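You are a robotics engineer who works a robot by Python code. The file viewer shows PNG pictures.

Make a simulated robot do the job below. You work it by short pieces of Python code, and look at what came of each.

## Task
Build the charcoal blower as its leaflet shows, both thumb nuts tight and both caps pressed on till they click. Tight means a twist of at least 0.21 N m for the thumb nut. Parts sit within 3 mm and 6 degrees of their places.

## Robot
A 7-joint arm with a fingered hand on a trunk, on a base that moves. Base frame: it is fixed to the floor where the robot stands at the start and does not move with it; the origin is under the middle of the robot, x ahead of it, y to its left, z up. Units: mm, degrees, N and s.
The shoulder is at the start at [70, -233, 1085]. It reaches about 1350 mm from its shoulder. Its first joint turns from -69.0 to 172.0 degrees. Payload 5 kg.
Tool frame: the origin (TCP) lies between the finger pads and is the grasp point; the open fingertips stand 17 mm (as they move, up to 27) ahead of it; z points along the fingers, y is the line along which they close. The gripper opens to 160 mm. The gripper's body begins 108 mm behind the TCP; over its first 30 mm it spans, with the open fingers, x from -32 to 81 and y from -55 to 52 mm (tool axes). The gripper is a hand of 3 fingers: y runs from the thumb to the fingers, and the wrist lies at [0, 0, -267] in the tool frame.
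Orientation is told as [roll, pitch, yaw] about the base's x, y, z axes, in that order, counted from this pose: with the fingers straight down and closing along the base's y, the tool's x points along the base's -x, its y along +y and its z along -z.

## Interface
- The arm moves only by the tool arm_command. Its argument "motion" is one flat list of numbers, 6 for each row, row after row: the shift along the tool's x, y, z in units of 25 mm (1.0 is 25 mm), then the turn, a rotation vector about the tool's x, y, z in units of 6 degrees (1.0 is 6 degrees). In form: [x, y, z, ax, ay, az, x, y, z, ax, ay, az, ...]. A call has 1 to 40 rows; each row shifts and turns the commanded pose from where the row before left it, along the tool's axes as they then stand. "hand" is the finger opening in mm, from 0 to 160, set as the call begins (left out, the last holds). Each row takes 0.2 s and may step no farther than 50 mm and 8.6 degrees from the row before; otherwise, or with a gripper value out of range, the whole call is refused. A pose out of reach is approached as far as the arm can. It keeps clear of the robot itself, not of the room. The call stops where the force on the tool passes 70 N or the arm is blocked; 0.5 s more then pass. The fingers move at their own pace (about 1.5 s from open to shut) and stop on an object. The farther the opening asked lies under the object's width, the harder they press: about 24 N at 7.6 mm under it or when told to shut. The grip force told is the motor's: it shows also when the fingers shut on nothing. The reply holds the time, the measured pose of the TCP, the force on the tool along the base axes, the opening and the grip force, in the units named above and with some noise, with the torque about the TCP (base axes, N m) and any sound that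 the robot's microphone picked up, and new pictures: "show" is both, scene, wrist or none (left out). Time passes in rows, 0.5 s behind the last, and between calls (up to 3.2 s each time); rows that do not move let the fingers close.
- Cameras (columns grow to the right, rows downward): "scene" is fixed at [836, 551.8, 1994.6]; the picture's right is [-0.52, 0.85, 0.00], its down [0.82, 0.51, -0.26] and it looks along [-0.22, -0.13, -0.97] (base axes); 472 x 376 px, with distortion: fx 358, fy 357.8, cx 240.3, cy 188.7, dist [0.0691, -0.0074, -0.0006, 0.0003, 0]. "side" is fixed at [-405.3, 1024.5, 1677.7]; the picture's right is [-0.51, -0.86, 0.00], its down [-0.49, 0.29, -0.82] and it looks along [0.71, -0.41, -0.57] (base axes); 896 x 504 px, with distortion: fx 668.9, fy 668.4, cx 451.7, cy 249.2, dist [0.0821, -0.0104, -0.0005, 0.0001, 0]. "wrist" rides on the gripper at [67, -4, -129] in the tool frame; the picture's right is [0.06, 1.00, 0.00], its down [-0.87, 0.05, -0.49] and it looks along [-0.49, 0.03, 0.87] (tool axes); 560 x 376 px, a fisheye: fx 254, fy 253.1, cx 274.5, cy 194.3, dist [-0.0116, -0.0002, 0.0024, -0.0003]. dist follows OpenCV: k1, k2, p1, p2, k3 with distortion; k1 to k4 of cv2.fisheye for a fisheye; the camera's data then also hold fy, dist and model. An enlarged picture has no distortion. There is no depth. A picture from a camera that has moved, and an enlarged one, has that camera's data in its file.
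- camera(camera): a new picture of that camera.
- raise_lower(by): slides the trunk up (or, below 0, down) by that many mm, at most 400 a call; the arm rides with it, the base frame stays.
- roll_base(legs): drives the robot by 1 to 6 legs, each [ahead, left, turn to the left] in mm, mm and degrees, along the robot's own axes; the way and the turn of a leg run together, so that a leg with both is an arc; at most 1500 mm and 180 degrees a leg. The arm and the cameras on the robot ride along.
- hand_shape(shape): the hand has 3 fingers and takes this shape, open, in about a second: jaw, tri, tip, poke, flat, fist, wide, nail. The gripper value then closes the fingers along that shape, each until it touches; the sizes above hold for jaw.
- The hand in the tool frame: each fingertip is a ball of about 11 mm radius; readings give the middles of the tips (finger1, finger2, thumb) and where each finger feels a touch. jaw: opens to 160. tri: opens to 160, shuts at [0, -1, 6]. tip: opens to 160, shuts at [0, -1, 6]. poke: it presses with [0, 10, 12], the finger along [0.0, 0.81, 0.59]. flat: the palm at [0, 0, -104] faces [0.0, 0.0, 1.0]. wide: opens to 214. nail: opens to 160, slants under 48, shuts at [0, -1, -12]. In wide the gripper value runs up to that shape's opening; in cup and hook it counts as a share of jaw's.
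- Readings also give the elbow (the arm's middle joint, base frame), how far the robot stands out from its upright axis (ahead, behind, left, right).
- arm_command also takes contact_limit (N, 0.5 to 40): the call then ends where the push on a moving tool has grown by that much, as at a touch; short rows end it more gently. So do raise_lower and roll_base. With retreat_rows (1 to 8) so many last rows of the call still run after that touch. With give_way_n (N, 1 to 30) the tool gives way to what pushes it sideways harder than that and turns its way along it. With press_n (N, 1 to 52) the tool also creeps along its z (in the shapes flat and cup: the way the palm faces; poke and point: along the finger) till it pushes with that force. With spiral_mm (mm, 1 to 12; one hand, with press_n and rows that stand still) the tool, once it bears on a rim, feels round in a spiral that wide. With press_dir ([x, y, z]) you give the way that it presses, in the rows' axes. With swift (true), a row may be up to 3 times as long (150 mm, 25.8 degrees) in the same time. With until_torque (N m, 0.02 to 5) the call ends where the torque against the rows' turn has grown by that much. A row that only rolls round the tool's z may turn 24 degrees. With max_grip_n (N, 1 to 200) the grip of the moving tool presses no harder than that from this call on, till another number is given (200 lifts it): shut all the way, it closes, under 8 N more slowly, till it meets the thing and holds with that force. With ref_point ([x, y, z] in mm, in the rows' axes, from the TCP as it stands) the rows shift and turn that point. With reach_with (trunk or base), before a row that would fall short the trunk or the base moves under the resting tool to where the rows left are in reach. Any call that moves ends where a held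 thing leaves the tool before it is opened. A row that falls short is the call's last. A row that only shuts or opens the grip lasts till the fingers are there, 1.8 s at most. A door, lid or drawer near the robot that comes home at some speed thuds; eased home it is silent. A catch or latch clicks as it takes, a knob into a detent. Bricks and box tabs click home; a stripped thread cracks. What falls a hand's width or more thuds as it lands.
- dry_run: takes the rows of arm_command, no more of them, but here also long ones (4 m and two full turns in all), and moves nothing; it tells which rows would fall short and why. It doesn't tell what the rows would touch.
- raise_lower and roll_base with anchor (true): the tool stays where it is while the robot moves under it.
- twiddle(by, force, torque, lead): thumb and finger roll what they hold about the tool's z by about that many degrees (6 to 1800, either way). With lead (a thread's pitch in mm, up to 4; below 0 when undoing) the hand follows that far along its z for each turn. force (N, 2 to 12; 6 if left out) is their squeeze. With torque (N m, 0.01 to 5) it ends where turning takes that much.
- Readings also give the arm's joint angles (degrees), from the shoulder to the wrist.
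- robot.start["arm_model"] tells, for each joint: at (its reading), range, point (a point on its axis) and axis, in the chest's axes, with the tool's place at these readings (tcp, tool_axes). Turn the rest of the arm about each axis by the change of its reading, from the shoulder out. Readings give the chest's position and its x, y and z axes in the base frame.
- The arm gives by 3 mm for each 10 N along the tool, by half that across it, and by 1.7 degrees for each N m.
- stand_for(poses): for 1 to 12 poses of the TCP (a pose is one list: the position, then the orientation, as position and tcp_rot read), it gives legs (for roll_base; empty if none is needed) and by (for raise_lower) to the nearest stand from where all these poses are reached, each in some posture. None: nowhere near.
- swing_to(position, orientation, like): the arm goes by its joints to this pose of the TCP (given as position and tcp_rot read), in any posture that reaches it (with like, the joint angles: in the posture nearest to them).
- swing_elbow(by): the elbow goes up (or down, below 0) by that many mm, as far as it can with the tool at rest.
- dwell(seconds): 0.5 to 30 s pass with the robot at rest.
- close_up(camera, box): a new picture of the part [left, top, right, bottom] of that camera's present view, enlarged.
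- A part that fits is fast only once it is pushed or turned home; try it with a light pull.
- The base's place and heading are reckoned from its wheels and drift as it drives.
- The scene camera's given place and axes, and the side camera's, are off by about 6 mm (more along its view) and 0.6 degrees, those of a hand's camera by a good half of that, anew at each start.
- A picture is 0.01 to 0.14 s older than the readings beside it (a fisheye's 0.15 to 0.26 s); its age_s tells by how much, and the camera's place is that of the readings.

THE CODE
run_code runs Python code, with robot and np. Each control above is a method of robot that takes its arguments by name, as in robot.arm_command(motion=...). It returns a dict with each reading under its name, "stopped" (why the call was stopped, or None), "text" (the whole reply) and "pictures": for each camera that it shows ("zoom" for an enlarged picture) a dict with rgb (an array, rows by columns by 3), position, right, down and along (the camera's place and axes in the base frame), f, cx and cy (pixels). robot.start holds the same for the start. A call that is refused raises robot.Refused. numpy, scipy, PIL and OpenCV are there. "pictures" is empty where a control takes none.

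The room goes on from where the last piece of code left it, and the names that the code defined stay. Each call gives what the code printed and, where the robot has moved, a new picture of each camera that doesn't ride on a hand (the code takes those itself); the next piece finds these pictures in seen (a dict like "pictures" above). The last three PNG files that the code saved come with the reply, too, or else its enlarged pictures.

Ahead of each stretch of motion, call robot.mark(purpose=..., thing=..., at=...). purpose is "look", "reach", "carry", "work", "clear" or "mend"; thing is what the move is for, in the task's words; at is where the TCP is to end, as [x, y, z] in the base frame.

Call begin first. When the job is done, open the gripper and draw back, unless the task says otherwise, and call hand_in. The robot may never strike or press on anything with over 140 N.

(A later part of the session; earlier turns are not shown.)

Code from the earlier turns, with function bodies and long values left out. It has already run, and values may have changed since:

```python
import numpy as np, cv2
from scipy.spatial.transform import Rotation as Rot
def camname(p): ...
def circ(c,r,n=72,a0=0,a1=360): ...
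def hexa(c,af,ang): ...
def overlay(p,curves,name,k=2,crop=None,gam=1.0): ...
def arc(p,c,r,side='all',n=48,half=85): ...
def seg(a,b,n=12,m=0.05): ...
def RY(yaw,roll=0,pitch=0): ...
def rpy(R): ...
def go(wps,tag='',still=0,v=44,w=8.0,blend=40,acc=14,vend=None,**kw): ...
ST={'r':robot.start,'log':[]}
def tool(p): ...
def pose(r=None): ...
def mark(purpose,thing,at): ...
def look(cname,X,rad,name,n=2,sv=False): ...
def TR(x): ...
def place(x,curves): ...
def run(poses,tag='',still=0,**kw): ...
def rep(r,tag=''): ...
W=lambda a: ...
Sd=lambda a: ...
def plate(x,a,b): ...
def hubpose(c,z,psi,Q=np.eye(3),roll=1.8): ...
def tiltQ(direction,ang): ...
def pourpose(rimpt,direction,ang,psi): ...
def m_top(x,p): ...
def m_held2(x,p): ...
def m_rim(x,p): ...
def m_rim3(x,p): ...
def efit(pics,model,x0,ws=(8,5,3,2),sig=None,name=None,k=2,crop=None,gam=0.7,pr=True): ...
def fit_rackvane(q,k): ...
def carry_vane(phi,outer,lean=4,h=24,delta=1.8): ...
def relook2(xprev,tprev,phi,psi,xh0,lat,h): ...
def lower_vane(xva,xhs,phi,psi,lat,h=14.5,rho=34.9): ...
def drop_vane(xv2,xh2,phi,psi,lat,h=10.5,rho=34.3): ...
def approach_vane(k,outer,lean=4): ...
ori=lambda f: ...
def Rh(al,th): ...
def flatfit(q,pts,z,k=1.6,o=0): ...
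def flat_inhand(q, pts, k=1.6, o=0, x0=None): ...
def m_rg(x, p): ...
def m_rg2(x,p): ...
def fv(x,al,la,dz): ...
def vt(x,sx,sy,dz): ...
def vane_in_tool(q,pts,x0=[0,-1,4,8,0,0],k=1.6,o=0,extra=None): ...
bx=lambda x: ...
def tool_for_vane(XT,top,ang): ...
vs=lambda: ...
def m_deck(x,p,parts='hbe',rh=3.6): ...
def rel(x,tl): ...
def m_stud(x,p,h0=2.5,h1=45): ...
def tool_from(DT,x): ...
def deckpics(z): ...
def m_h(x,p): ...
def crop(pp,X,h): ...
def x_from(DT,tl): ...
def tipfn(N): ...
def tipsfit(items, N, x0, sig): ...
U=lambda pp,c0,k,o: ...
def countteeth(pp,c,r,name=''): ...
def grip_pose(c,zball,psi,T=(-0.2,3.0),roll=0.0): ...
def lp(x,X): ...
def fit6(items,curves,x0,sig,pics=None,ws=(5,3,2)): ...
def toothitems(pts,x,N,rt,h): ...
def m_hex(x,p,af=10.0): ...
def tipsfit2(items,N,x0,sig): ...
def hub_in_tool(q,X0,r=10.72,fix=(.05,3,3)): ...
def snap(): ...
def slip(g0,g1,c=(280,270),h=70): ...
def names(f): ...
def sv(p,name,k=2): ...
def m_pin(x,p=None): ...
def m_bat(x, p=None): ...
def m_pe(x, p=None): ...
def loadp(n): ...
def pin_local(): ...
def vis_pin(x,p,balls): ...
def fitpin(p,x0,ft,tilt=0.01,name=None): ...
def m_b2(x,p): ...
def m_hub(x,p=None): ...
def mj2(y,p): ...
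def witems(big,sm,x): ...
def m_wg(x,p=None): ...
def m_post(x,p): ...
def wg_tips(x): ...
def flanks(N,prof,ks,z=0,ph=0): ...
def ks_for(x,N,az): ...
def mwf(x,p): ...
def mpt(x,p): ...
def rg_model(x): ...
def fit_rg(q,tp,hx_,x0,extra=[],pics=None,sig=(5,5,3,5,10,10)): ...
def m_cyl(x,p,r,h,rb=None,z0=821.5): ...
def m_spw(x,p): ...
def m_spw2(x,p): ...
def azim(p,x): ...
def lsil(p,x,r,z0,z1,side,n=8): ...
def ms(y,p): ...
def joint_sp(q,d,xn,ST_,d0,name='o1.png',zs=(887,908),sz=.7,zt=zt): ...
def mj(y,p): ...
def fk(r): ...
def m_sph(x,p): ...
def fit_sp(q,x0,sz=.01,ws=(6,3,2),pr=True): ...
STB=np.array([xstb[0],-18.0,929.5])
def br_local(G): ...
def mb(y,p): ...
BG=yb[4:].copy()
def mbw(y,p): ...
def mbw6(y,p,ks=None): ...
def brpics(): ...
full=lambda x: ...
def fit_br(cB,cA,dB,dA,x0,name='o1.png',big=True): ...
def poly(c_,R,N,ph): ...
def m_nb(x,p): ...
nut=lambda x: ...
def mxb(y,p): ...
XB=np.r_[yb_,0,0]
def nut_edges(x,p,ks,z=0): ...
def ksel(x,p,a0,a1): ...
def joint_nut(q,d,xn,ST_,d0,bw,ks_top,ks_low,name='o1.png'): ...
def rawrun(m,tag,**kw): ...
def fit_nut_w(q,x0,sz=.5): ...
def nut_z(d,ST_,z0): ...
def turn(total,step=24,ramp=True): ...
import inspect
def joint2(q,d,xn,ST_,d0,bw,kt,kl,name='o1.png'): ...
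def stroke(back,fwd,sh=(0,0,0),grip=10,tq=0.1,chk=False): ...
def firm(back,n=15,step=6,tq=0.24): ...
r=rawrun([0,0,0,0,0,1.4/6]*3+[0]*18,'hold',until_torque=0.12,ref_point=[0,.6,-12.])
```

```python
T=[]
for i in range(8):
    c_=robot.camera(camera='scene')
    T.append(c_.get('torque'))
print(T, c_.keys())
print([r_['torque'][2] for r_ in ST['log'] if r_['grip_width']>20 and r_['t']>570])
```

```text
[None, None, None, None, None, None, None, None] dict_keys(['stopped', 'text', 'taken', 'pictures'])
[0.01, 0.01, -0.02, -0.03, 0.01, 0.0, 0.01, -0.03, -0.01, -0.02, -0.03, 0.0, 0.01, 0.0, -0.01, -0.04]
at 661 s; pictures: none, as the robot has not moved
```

View /workdir/runs/start0/leaf.png

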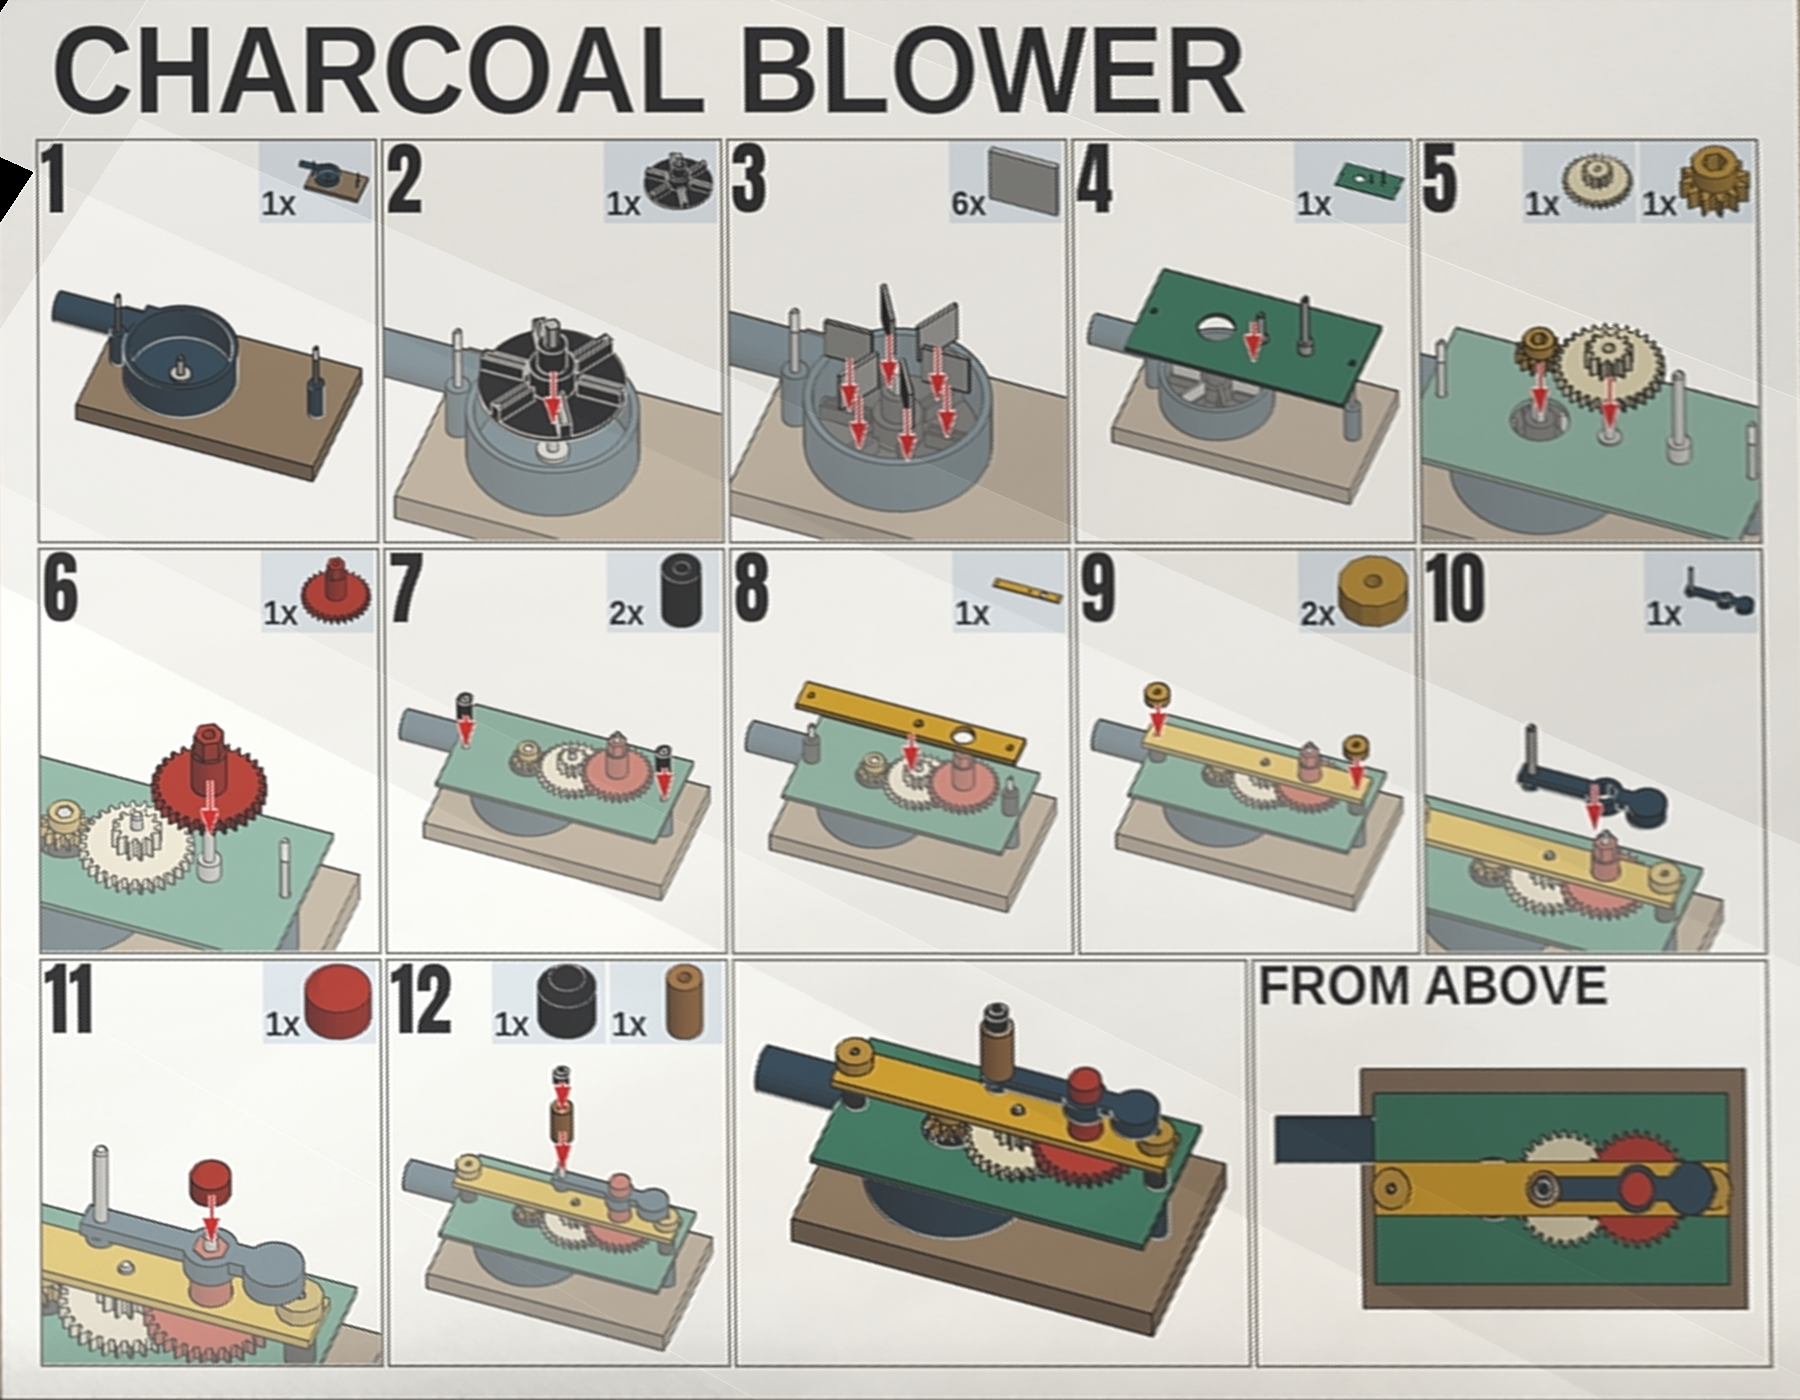

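```python
r=rawrun([0.]*6+turn(-32),'rewind',hand=25,ref_point=[0,.6,-12.])
r=rawrun([0]*12+[0,0,0,0,0,3/6]*3+[0,0,0,0,0,2/6]*9,'tighten',hand=0,max_grip_n=200,until_torque=0.31,ref_point=[0,.6,-12.])
print(r['text'])
```

```text
rewind t 663.4 p [661.4 -15.9 914.8] rpy [ 0.2  0.1 85.6] F [-0.1  0.2  0.3] T [0.03 0.01 0.02] w 26.1 g 0.1  []
tighten t 667.6 p [661.  -15.9 913.7] rpy [ 0.1 -0.2 58.8] F [-1.6 -4.1 -0.7] T [0.07 0.05 0.26] w 12.2 g 24.5  ['touch: [[9.9, 9.5, -13.1], [-9.8, 10.8, -11.7], [0.3, -10.4, -13.7]]']
t: 667.6
position: [601.7, 266.6, 913.7]
tcp_rot: [0.1, -0.2, 84.1]
contact_force: [0.3, -4.4, -0.7]
torque: [0.04, 0.07, 0.26]
grip_width: 12.2
grasp_force: 24.5
shape: nail
fingertips: [[15.4, 12.8, -12.7], [-14.6, 15.7, -11.7], [0.1, -18.5, -14.0]]
touch: [[9.9, 9.5, -13.1], [-9.8, 10.8, -11.7], [0.3, -10.4, -13.7]]
joint angles: [100.5, 68.9, -121.8, 125.2, -69.6, -9.5, -2.4]
elbow: [542.8, -125.1, 1428.7]
joints allow a turn about the tool's z of: [170.0, -170.0]
trunk travel left (down, up): [-799.0, 141.0]
robot x, y, heading: [-74.7, 387.3, 28.2]
stands out: [626.0, 280.0, 280.0, 847.0]
chest position: [-69.0, 384.2, 1406.8]
chest axes: [[0.8813, 0.4725, -0.0034], [-0.4725, 0.8813, 0.0056], [0.0057, -0.0034, 1.0]]
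at 668 s; pictures: scene, side
```

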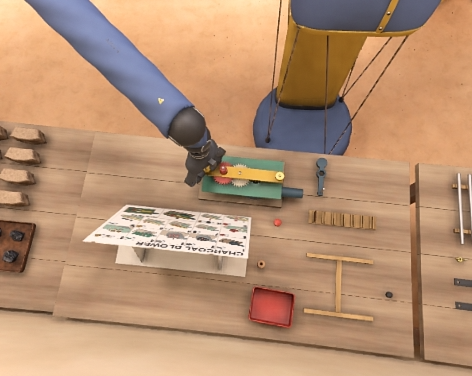

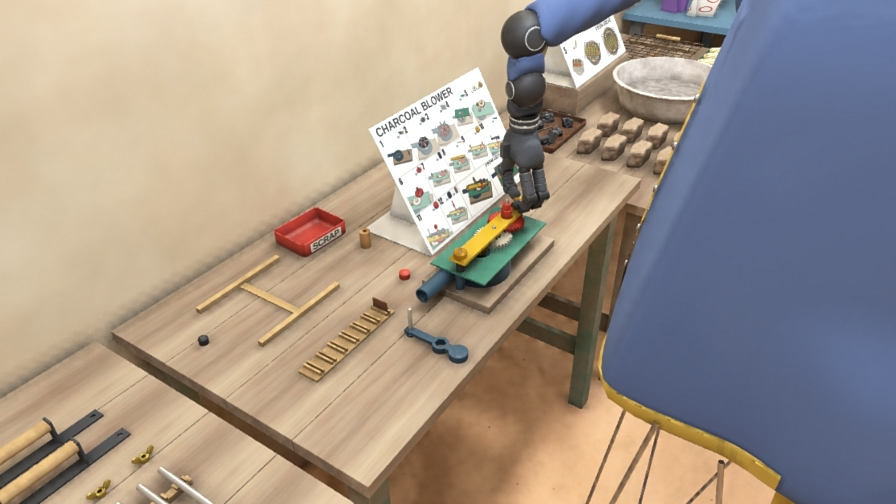

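```python
d=look('side',np.array([659.6,100,900.]),150,'a.png',2);s_=look('scene',np.array([659.6,100,900.]),170,'a.png',2)
bl=[seg([-20,-18,0],[95,-18,0],30,.02),seg([-20,18,0],[95,18,0],30,.02),seg([128.5,-15,0],[128.5,15,0],8,.05),circ([BG[3],0,0],BG[5],16)]
y=efit([d,s_],lambda y,p:place(XB+np.r_[y[0],y[1],0,y[2],0,0],bl),[0,0,0],sig=[3,3,2],name='a.png',k=1.2)
qa=look('wrist',STB+[0,2,0],45,'b.png',1);t_,R_=tool(qa)
xa,cv=fit_nut_w(qa,t_+R_@np.array([0,.5,-14.5]),1.)
overlay(qa,cv,'b.png',1.6)
```

```text
fit [-0.24 -0.05  0.03] n 166 med 0.24 inl 0.89
nut [659.88 -16.08 928.53  12.83] res 0.87 tool [ -0.94   1.41 -15.36]
at 668 s; pictures: a.png, b.png
```

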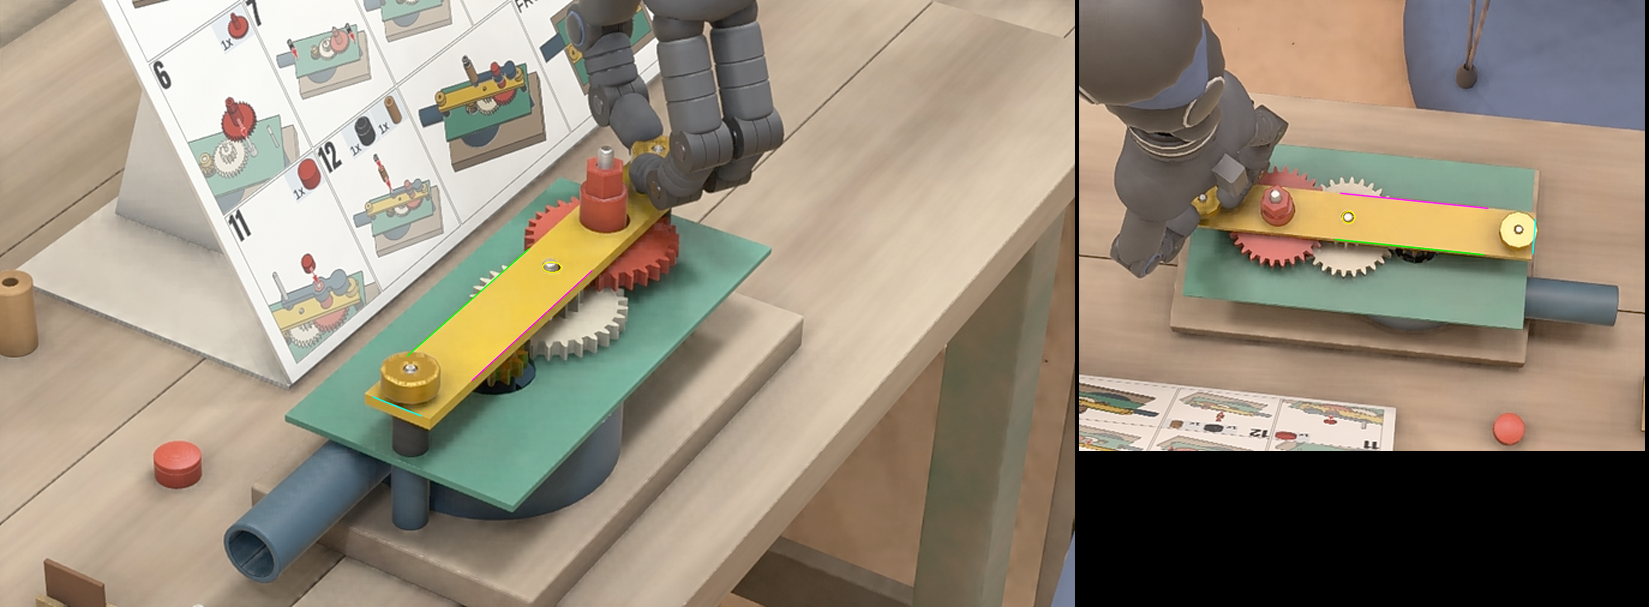

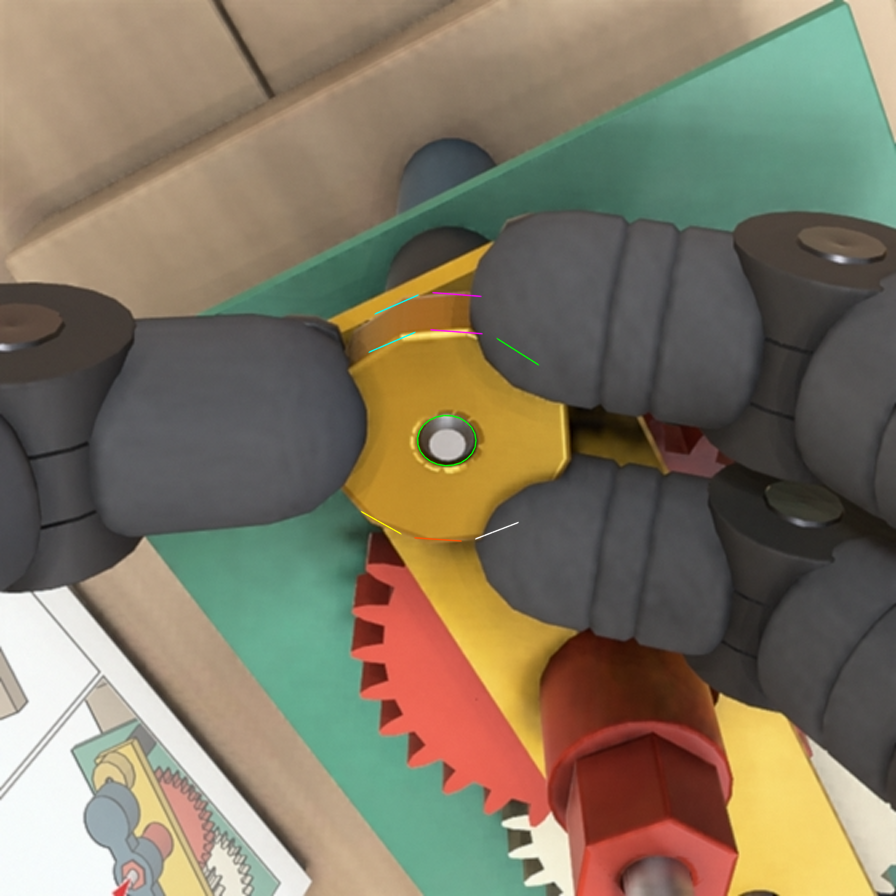

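```python
r=rawrun([0,0,0,0,0,1.5/6]*3+[0]*12,'hold',until_torque=0.1,ref_point=[0,.6,-12.])
qb=look('wrist',STB+[0,2,0],45,'b.png',1);t_,R_=tool(qb)
xb_,cv=fit_nut_w(qb,t_+R_@np.array([0,.5,-14.5]),1.)
overlay(qb,cv,'b.png',1.6)
```

```text
hold t 668.6 p [660.7 -15.9 913.7] rpy [ 0.4  0.  54.8] F [-1.5 -4.4 -1. ] T [0.05 0.01 0.28] w 12.2 g 23.9  ['mean force: [-0.16, -4.45, 0.44]', 'touch: [[9.5, 9.3, -13.1], [-10.1, 10.8, -13.0], [0.1, -11.0, -13.9]]']
nut [659.24 -16.38 929.88  -6.12] res 0.78 tool [ -0.49   1.58 -16.06]
at 669 s; pictures: scene, side, b.png
```

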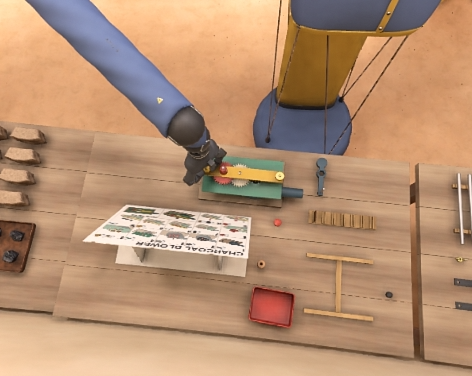

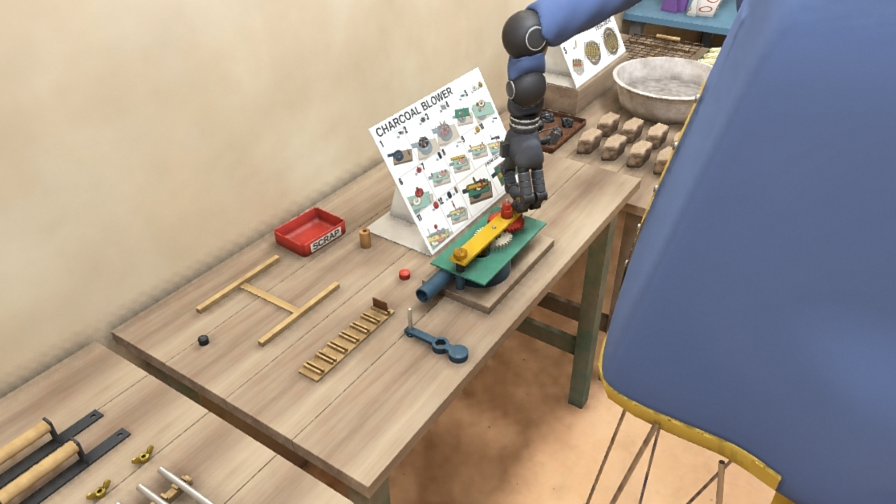

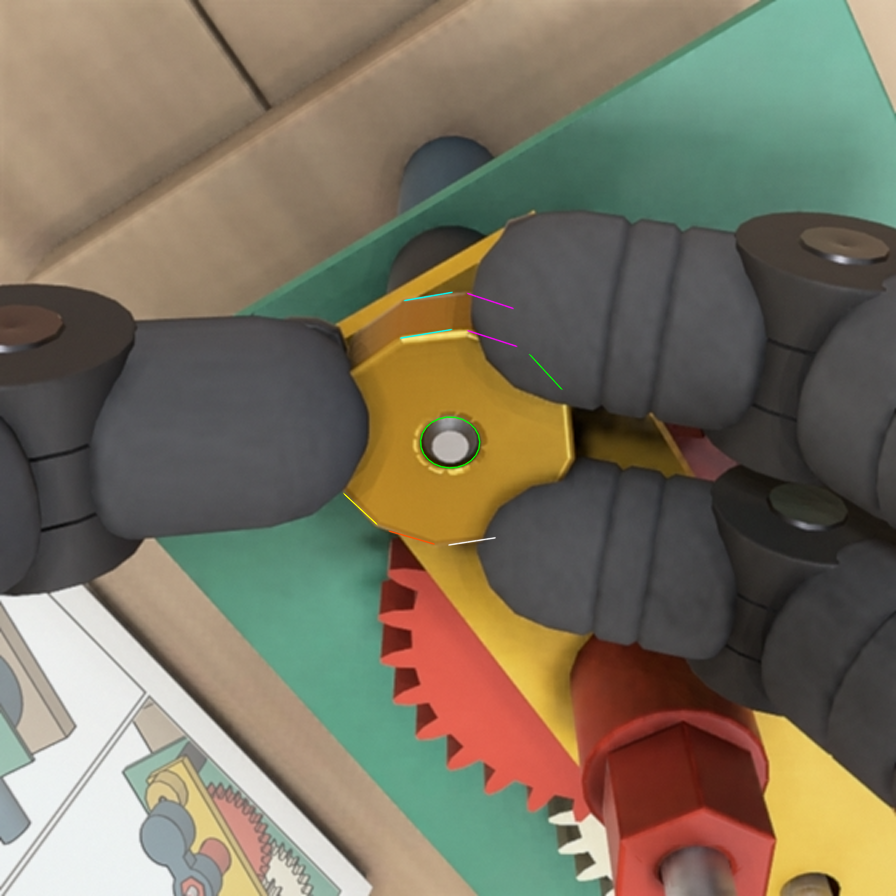

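```python
dC=look('side',np.array([615,362,840.]),50,'a.png',3);sC=look('scene',np.array([615,362,835.]),75,'b.png',3)
overlay(dC,[],'a.png',1.6);overlay(sC,[],'b.png',2.4)
```

```text
at 669 s; pictures: a.png, b.png
```

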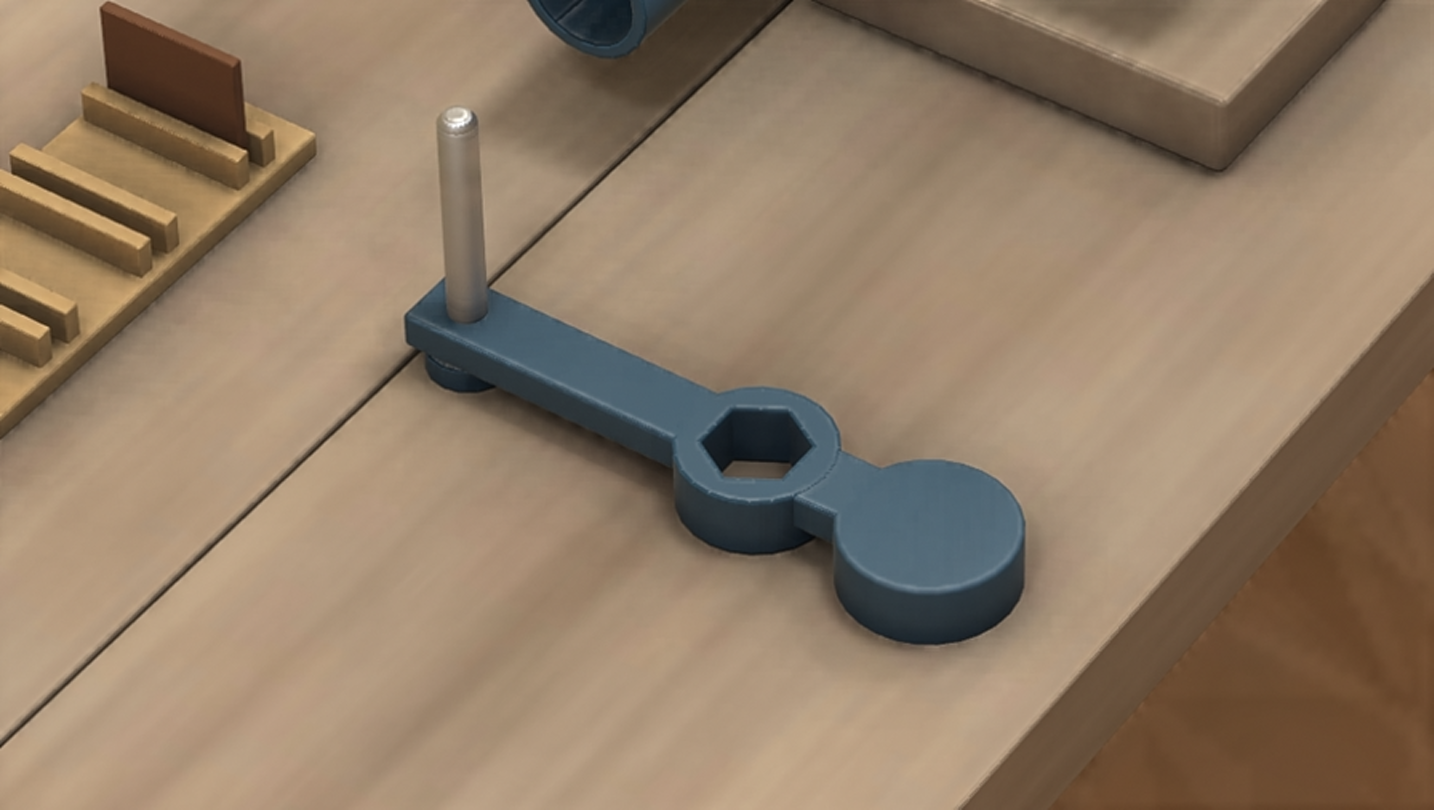

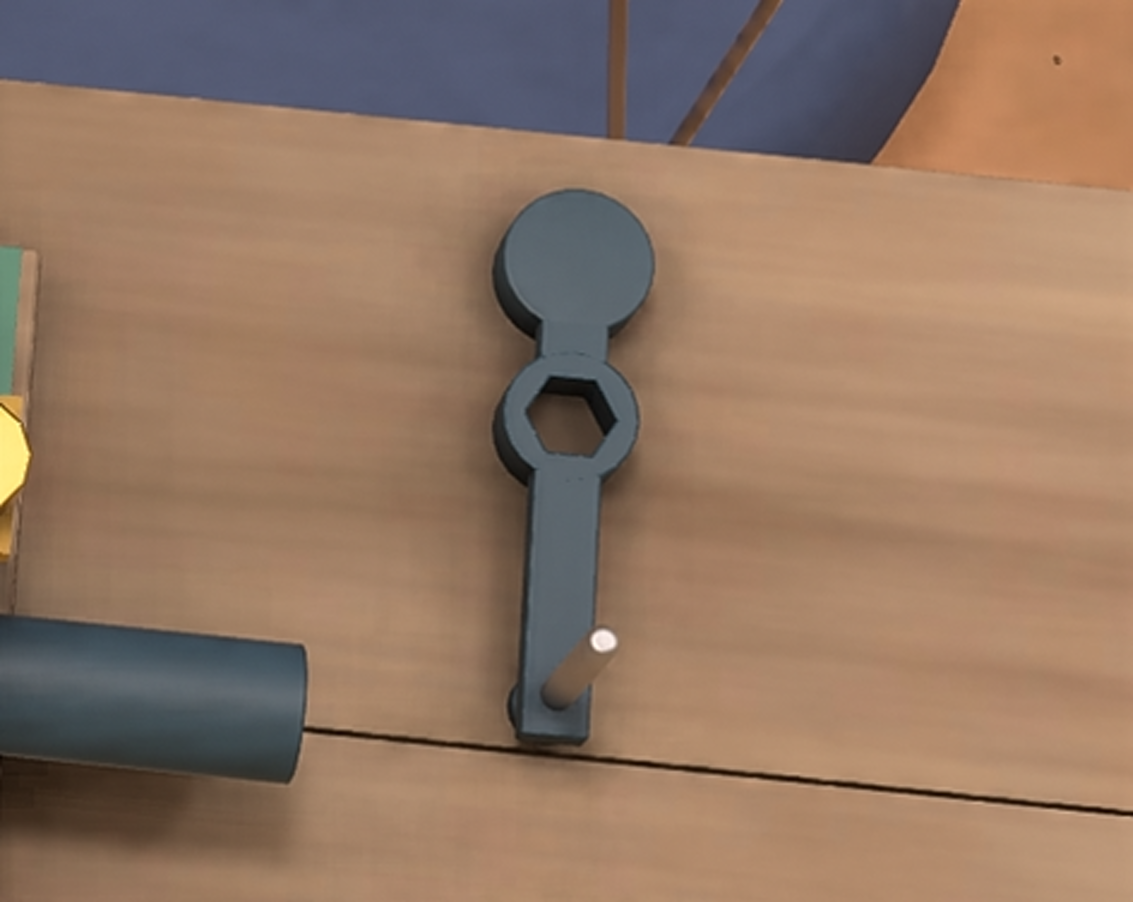

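```python
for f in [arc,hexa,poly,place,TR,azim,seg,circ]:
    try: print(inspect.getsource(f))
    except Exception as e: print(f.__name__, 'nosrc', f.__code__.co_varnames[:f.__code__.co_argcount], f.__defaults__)
def larc(c,r,a0,a1,n=12):
    a=np.radians(np.linspace(a0,a1,n));return np.c_[c[0]+r*np.cos(a),c[1]+r*np.sin(a),np.full(n,c[2])]
def ck_local(G,az=None,low=True):
    Rb_,Rh,Lw,Rw,wa,La,Lp,rp,hp,h=G
    P=poly([0,0,0],Rb_,6,30);L=[seg(P[k],P[k+1],6,.15) for k in range(6)]
    L+=[larc([0,0,0],Rh,40,140),larc([0,0,0],Rh,220,320),larc([-Lw,0,0],Rw,40,320,30),seg([18,wa,0],[La-1,wa,0],14,.02),seg([18,-wa,0],[La-14,-wa,0],14,.02),seg([La,-wa,0],[La,wa,0],5,.15)]
    if az is not None:
        n_=np.array([-np.sin(np.radians(az)),np.cos(np.radians(az)),0])
        L+=[seg([Lp,0,12]+s*rp*n_,[Lp,0,hp-4]+s*rp*n_,10,0) for s in(1,-1)]
        if low: L+=[larc([-Lw,0,-h],Rw,az-50,az+50),larc([0,0,-h],Rh,az-50,az+20)]
    return L
def mck(y,p):
    x=np.r_[y[:4],0,0];G=y[4:]
    return place(x,ck_local(G,azim(p,np.r_[x[:3]+[60,0,0],x[3:]]),camname(p)=='side'))
y=efit([dC,sC],mck,[606.2,362.2,834.7,0, 10.5,15.5,39,17.5,8,75,67.5,4,49,13.5],sig=[2,2,1,2]+[2]*10,ws=(10,6,4,2),name='a.png',k=1.3)
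XC=np.r_[y[:4],0,0];GC=y[4:]
```

```text
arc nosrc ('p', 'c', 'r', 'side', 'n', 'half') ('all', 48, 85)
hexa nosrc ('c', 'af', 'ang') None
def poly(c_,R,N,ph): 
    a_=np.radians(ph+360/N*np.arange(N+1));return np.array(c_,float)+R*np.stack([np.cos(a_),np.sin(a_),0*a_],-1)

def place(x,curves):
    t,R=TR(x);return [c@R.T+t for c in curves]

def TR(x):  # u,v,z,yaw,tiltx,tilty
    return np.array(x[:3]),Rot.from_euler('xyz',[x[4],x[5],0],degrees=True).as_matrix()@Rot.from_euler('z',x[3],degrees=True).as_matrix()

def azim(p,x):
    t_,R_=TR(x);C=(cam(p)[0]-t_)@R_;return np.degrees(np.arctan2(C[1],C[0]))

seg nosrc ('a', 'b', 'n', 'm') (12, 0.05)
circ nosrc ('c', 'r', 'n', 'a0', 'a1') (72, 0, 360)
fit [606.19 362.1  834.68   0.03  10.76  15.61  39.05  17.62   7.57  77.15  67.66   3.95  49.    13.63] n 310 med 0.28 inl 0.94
at 669 s; pictures: a.png
```

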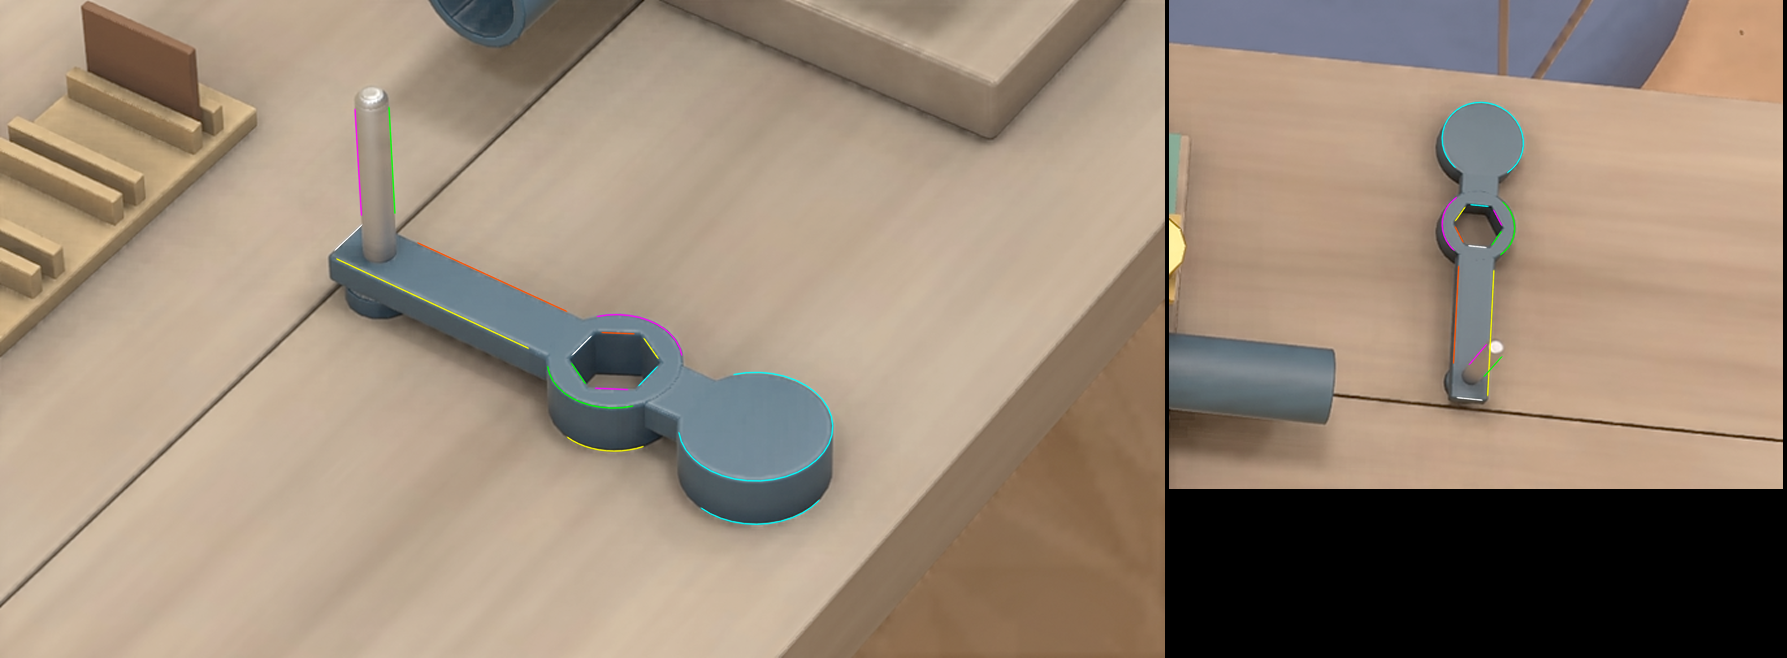

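```python
p0=pose()[0]
mark('clear','second thumb nut',p0+[0,0,65])
r=rawrun([0]*6,'open',hand=45);p0,R0_=ST['cmd']
hv=np.array([607.0,363.2,843.]);mark('reach','crank',hv)
r=go([(p0+[0,0,70],RY(56)),(np.array([612,330,975.]),RY(5)),(hv+[0,0,50],RY(0)),(hv,RY(0))],'to crank',still=2,blend=28)
q=look('wrist',np.array([615,364,834.]),62,'b.png',1)
y=efit([q],lambda y,p:place(np.r_[y,0,0],ck_local(GC)[:6]+[larc([-GC[2],0,0],GC[3],40,320,30)]+ck_local(GC)[9:11]),XC[:4]+[.8,2.7,-.7,0],sig=[3,3,1.5,2],ws=(12,6,4,2),name='a.png',k=1.7)
t_,R_=tool(q);print(t_,((y[:3]-t_)@R_).round(2))
```

```text
open t 670.9 p [660.6 -16.3 913.5] rpy [ 0.7 -0.1 55.1] F [ 0.   0.1 -0.3] T [0.01 0.03 0.  ] w 43.7 g 0.1  ['mean force: [0.0, -0.14, 0.1]']
to crank t 675.0 p [616.4 364.6 840.9] rpy [-0.5 -0.4 -0.7] F [-0.1  0.2 -0.3] T [-0.02  0.01 -0.02] w 44.1 g 0.0  ['mean force: [-0.42, 0.34, -0.12]']
fit [604.59 365.38 832.79   0.02] n 88 med 0.38 inl 0.75
[614.78166045 363.46569135 839.47798832] [10.27  1.83  6.6 ]
at 675 s; pictures: scene, side, a.png
```

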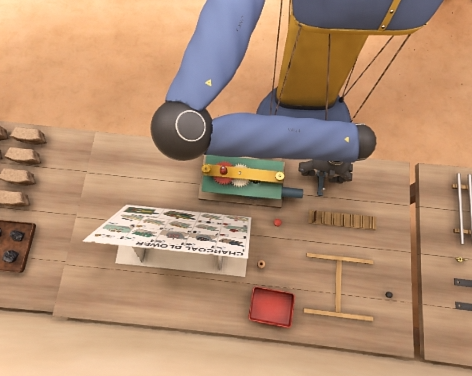

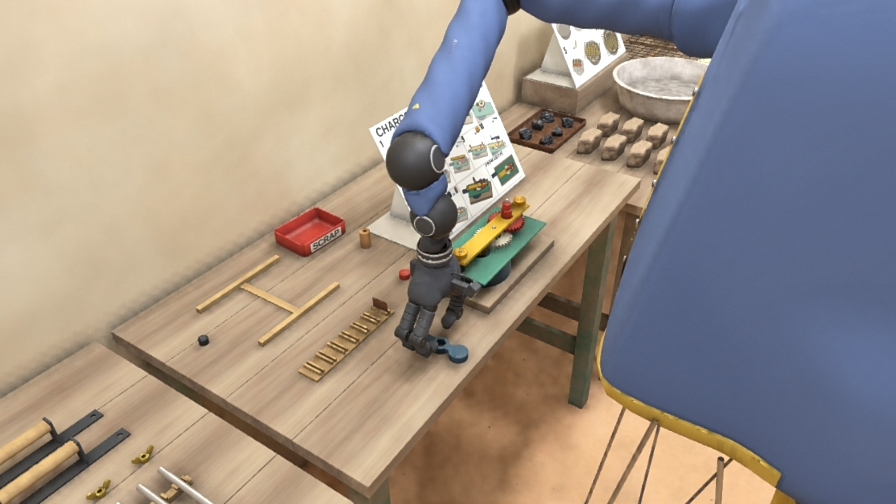

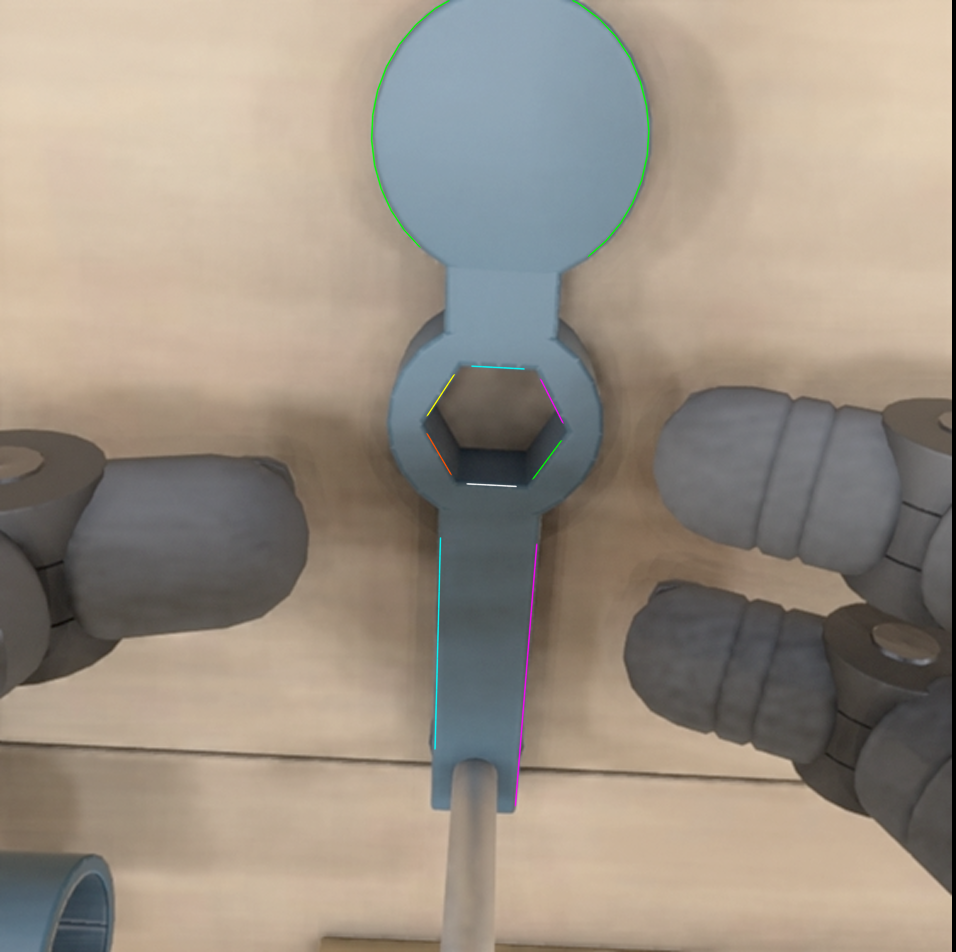

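```python
ST['cmd']=(t_,RY(-.6,-.4,-.3));print(rpy(R_),ST['cmd'][1].round(3),R_.round(3))
Rm=Rot.from_matrix([R_,pose()[1]]).mean().as_matrix();ST['cmd']=(t_,Rm)
Rg=RY(0);tg=y[:3]-Rg@np.array([0,2.0,-14.8]);print(tg)
mark('reach','crank',tg)
r=run([(tg+[2,0,16],Rg),(tg+[0,0,9],Rg),(tg+[0,0,5],Rg)],'down')
r=run([(tg+[0,0,z_],Rg) for z_ in (3,1.5,0,-1,-2,-3)],'touch',contact_limit=2)
q=look('wrist',np.array([610,364,834.]),62,'b.png',1)
ckw=lambda x:place(x,ck_local(GC)[:6]+[larc([-GC[2],0,0],GC[3],40,320,30)])
y2=efit([q],lambda y,p:ckw(np.r_[y,0,0]),y,sig=[3,3,1.5,2],ws=(12,6,4,2),name='a.png',k=1.7)
t_,R_=tool(q);print(t_,((y2[:3]-t_)@R_).round(2))
```

```text
[-0.48387164 -0.43059857 -0.78367533] [[-1.     0.011  0.005]
 [ 0.01   1.    -0.007]
 [-0.005 -0.007 -1.   ]] [[-1.     0.014  0.007]
 [ 0.014  1.    -0.009]
 [-0.008 -0.008 -1.   ]]
[604.58563395 363.38191543 817.99014306]
down t 675.8 p [604.3 364.1 823.9] rpy [ 0.   0.1 -0.2] F [-0.2  0.1 -0.4] T [-0.02 -0.01  0.06] w 44.1 g 0.0  []
touch t 677.4 p [604.1 364.1 820.1] rpy [ 0.1  0.1 -0.2] F [ 0.3 -0.1  2. ] T [0.04 0.01 0.02] w 43.0 g 0.0 STOP stopped in row 5: the force on the tool changed by as much as was asked; the commanded pose now lies on the row's line, as far along as the tool got ['touch: [[13.6, 27.3, -1.0], [-15.9, 28.3, -0.8], -]']
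fit [605.92 365.76 832.45   0.01] n 66 med 0.24 inl 0.94
[605.48056425 363.04855504 818.10467906] [ -0.42   2.74 -14.34]
at 677 s; pictures: scene, side, a.png
```

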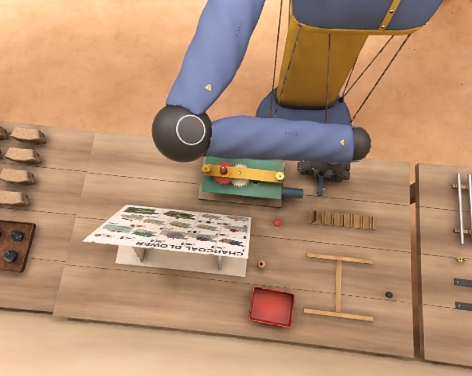

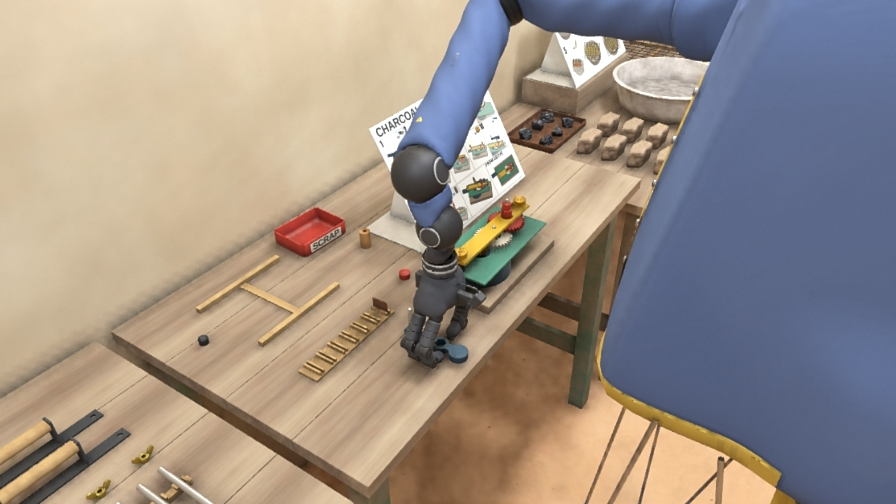

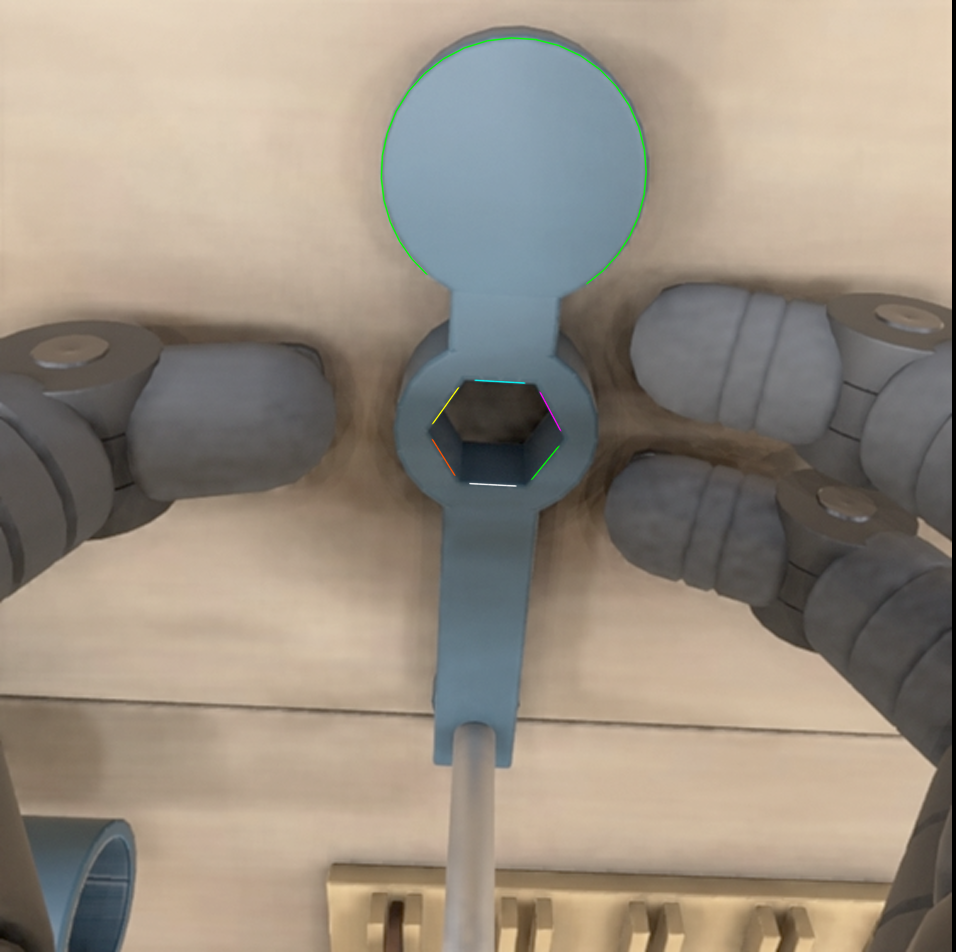

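```python
p0,R0_=ST['cmd'];Rg=RY(0,1.0,0);p1=p0+[0.3,0.6,0.1]
r=run([(p1,Rg)],'close',still=2,hand=0,max_grip_n=12)
mark('carry','crank',[660.5,38,931])
g0=look('wrist',np.array([610,364,834.]),62,'b.png',1)
r=run([(p1+[0,0,2],Rg),(p1+[0,0,5],Rg),(p1+[0,0,9],Rg)],'lift',still=3)
q=look('wrist',np.array([610,364,843.]),62,'b.png',1)
def ckw2(x,p): 
    L=ck_local(GC,azim(p,np.r_[x[:3],x[3:]]),False)
    return place(x,L[:6]+[larc([-GC[2],0,0],GC[3],40,320,30),seg([26,GC[4],0],[74,GC[4],0],10,0),seg([26,-GC[4],0],[74,-GC[4],0],10,0),seg([GC[5],-6,0],[GC[5],6,0],6,0)])
def ck_in_hand(q,x0,name='a.png'):
    x=efit([q],lambda y,p:ckw2(y,p),x0,sig=[2,2,2,2,3,3],ws=(12,6,4,2),name=name,k=1.7)
    t_,R_=tool(q);tt,RR=TR(x);print('in tool',((tt-t_)@R_).round(2),Rot.from_matrix(RY(0)@R_.T@RR).as_euler('xyz',degrees=True).round(2));return x
xa=ck_in_hand(g0,np.r_[y2,0,0],'b.png');xb_=ck_in_hand(q,xa+[0,0,9,0,0,0])
```

```text
close t 679.2 p [605.3 364.3 817.3] rpy [ 0.8  0.1 -0.3] F [0.8 0.1 2. ] T [ 0.06  0.01 -0.02] w 22.0 g 12.9  ['mean force: [-0.02, 0.25, 0.59]', 'touch: [[9.9, 11.3, -5.8], [-9.5, 12.6, -5.9], [-0.9, -14.7, -14.3]]']
lift t 680.4 p [605.5 363.4 827.4] rpy [ 0.7  0.2 -0.3] F [ 0.2  0.  -2.4] T [-0.02  0.01  0.  ] w 21.0 g 12.1  ['mean force: [-0.06, 0.15, -1.91]', 'touch: [[9.5, 13.9, -7.7], [-10.3, 13.9, -9.6], [-1.3, -13.8, -13.1]]']
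fit [606.56 363.35 833.4    0.39  -0.17  -0.13] n 90 med 0.25 inl 0.84
in tool [ -0.51   1.44 -15.1 ] [-0.93 -0.27  0.66]
fit [605.8  364.3  840.97   0.37  -1.56   0.46] n 89 med 0.3 inl 0.88
in tool [ -0.59   2.15 -14.14] [-2.19  0.18  0.64]
at 680 s; pictures: scene, side, b.png, a.png
```

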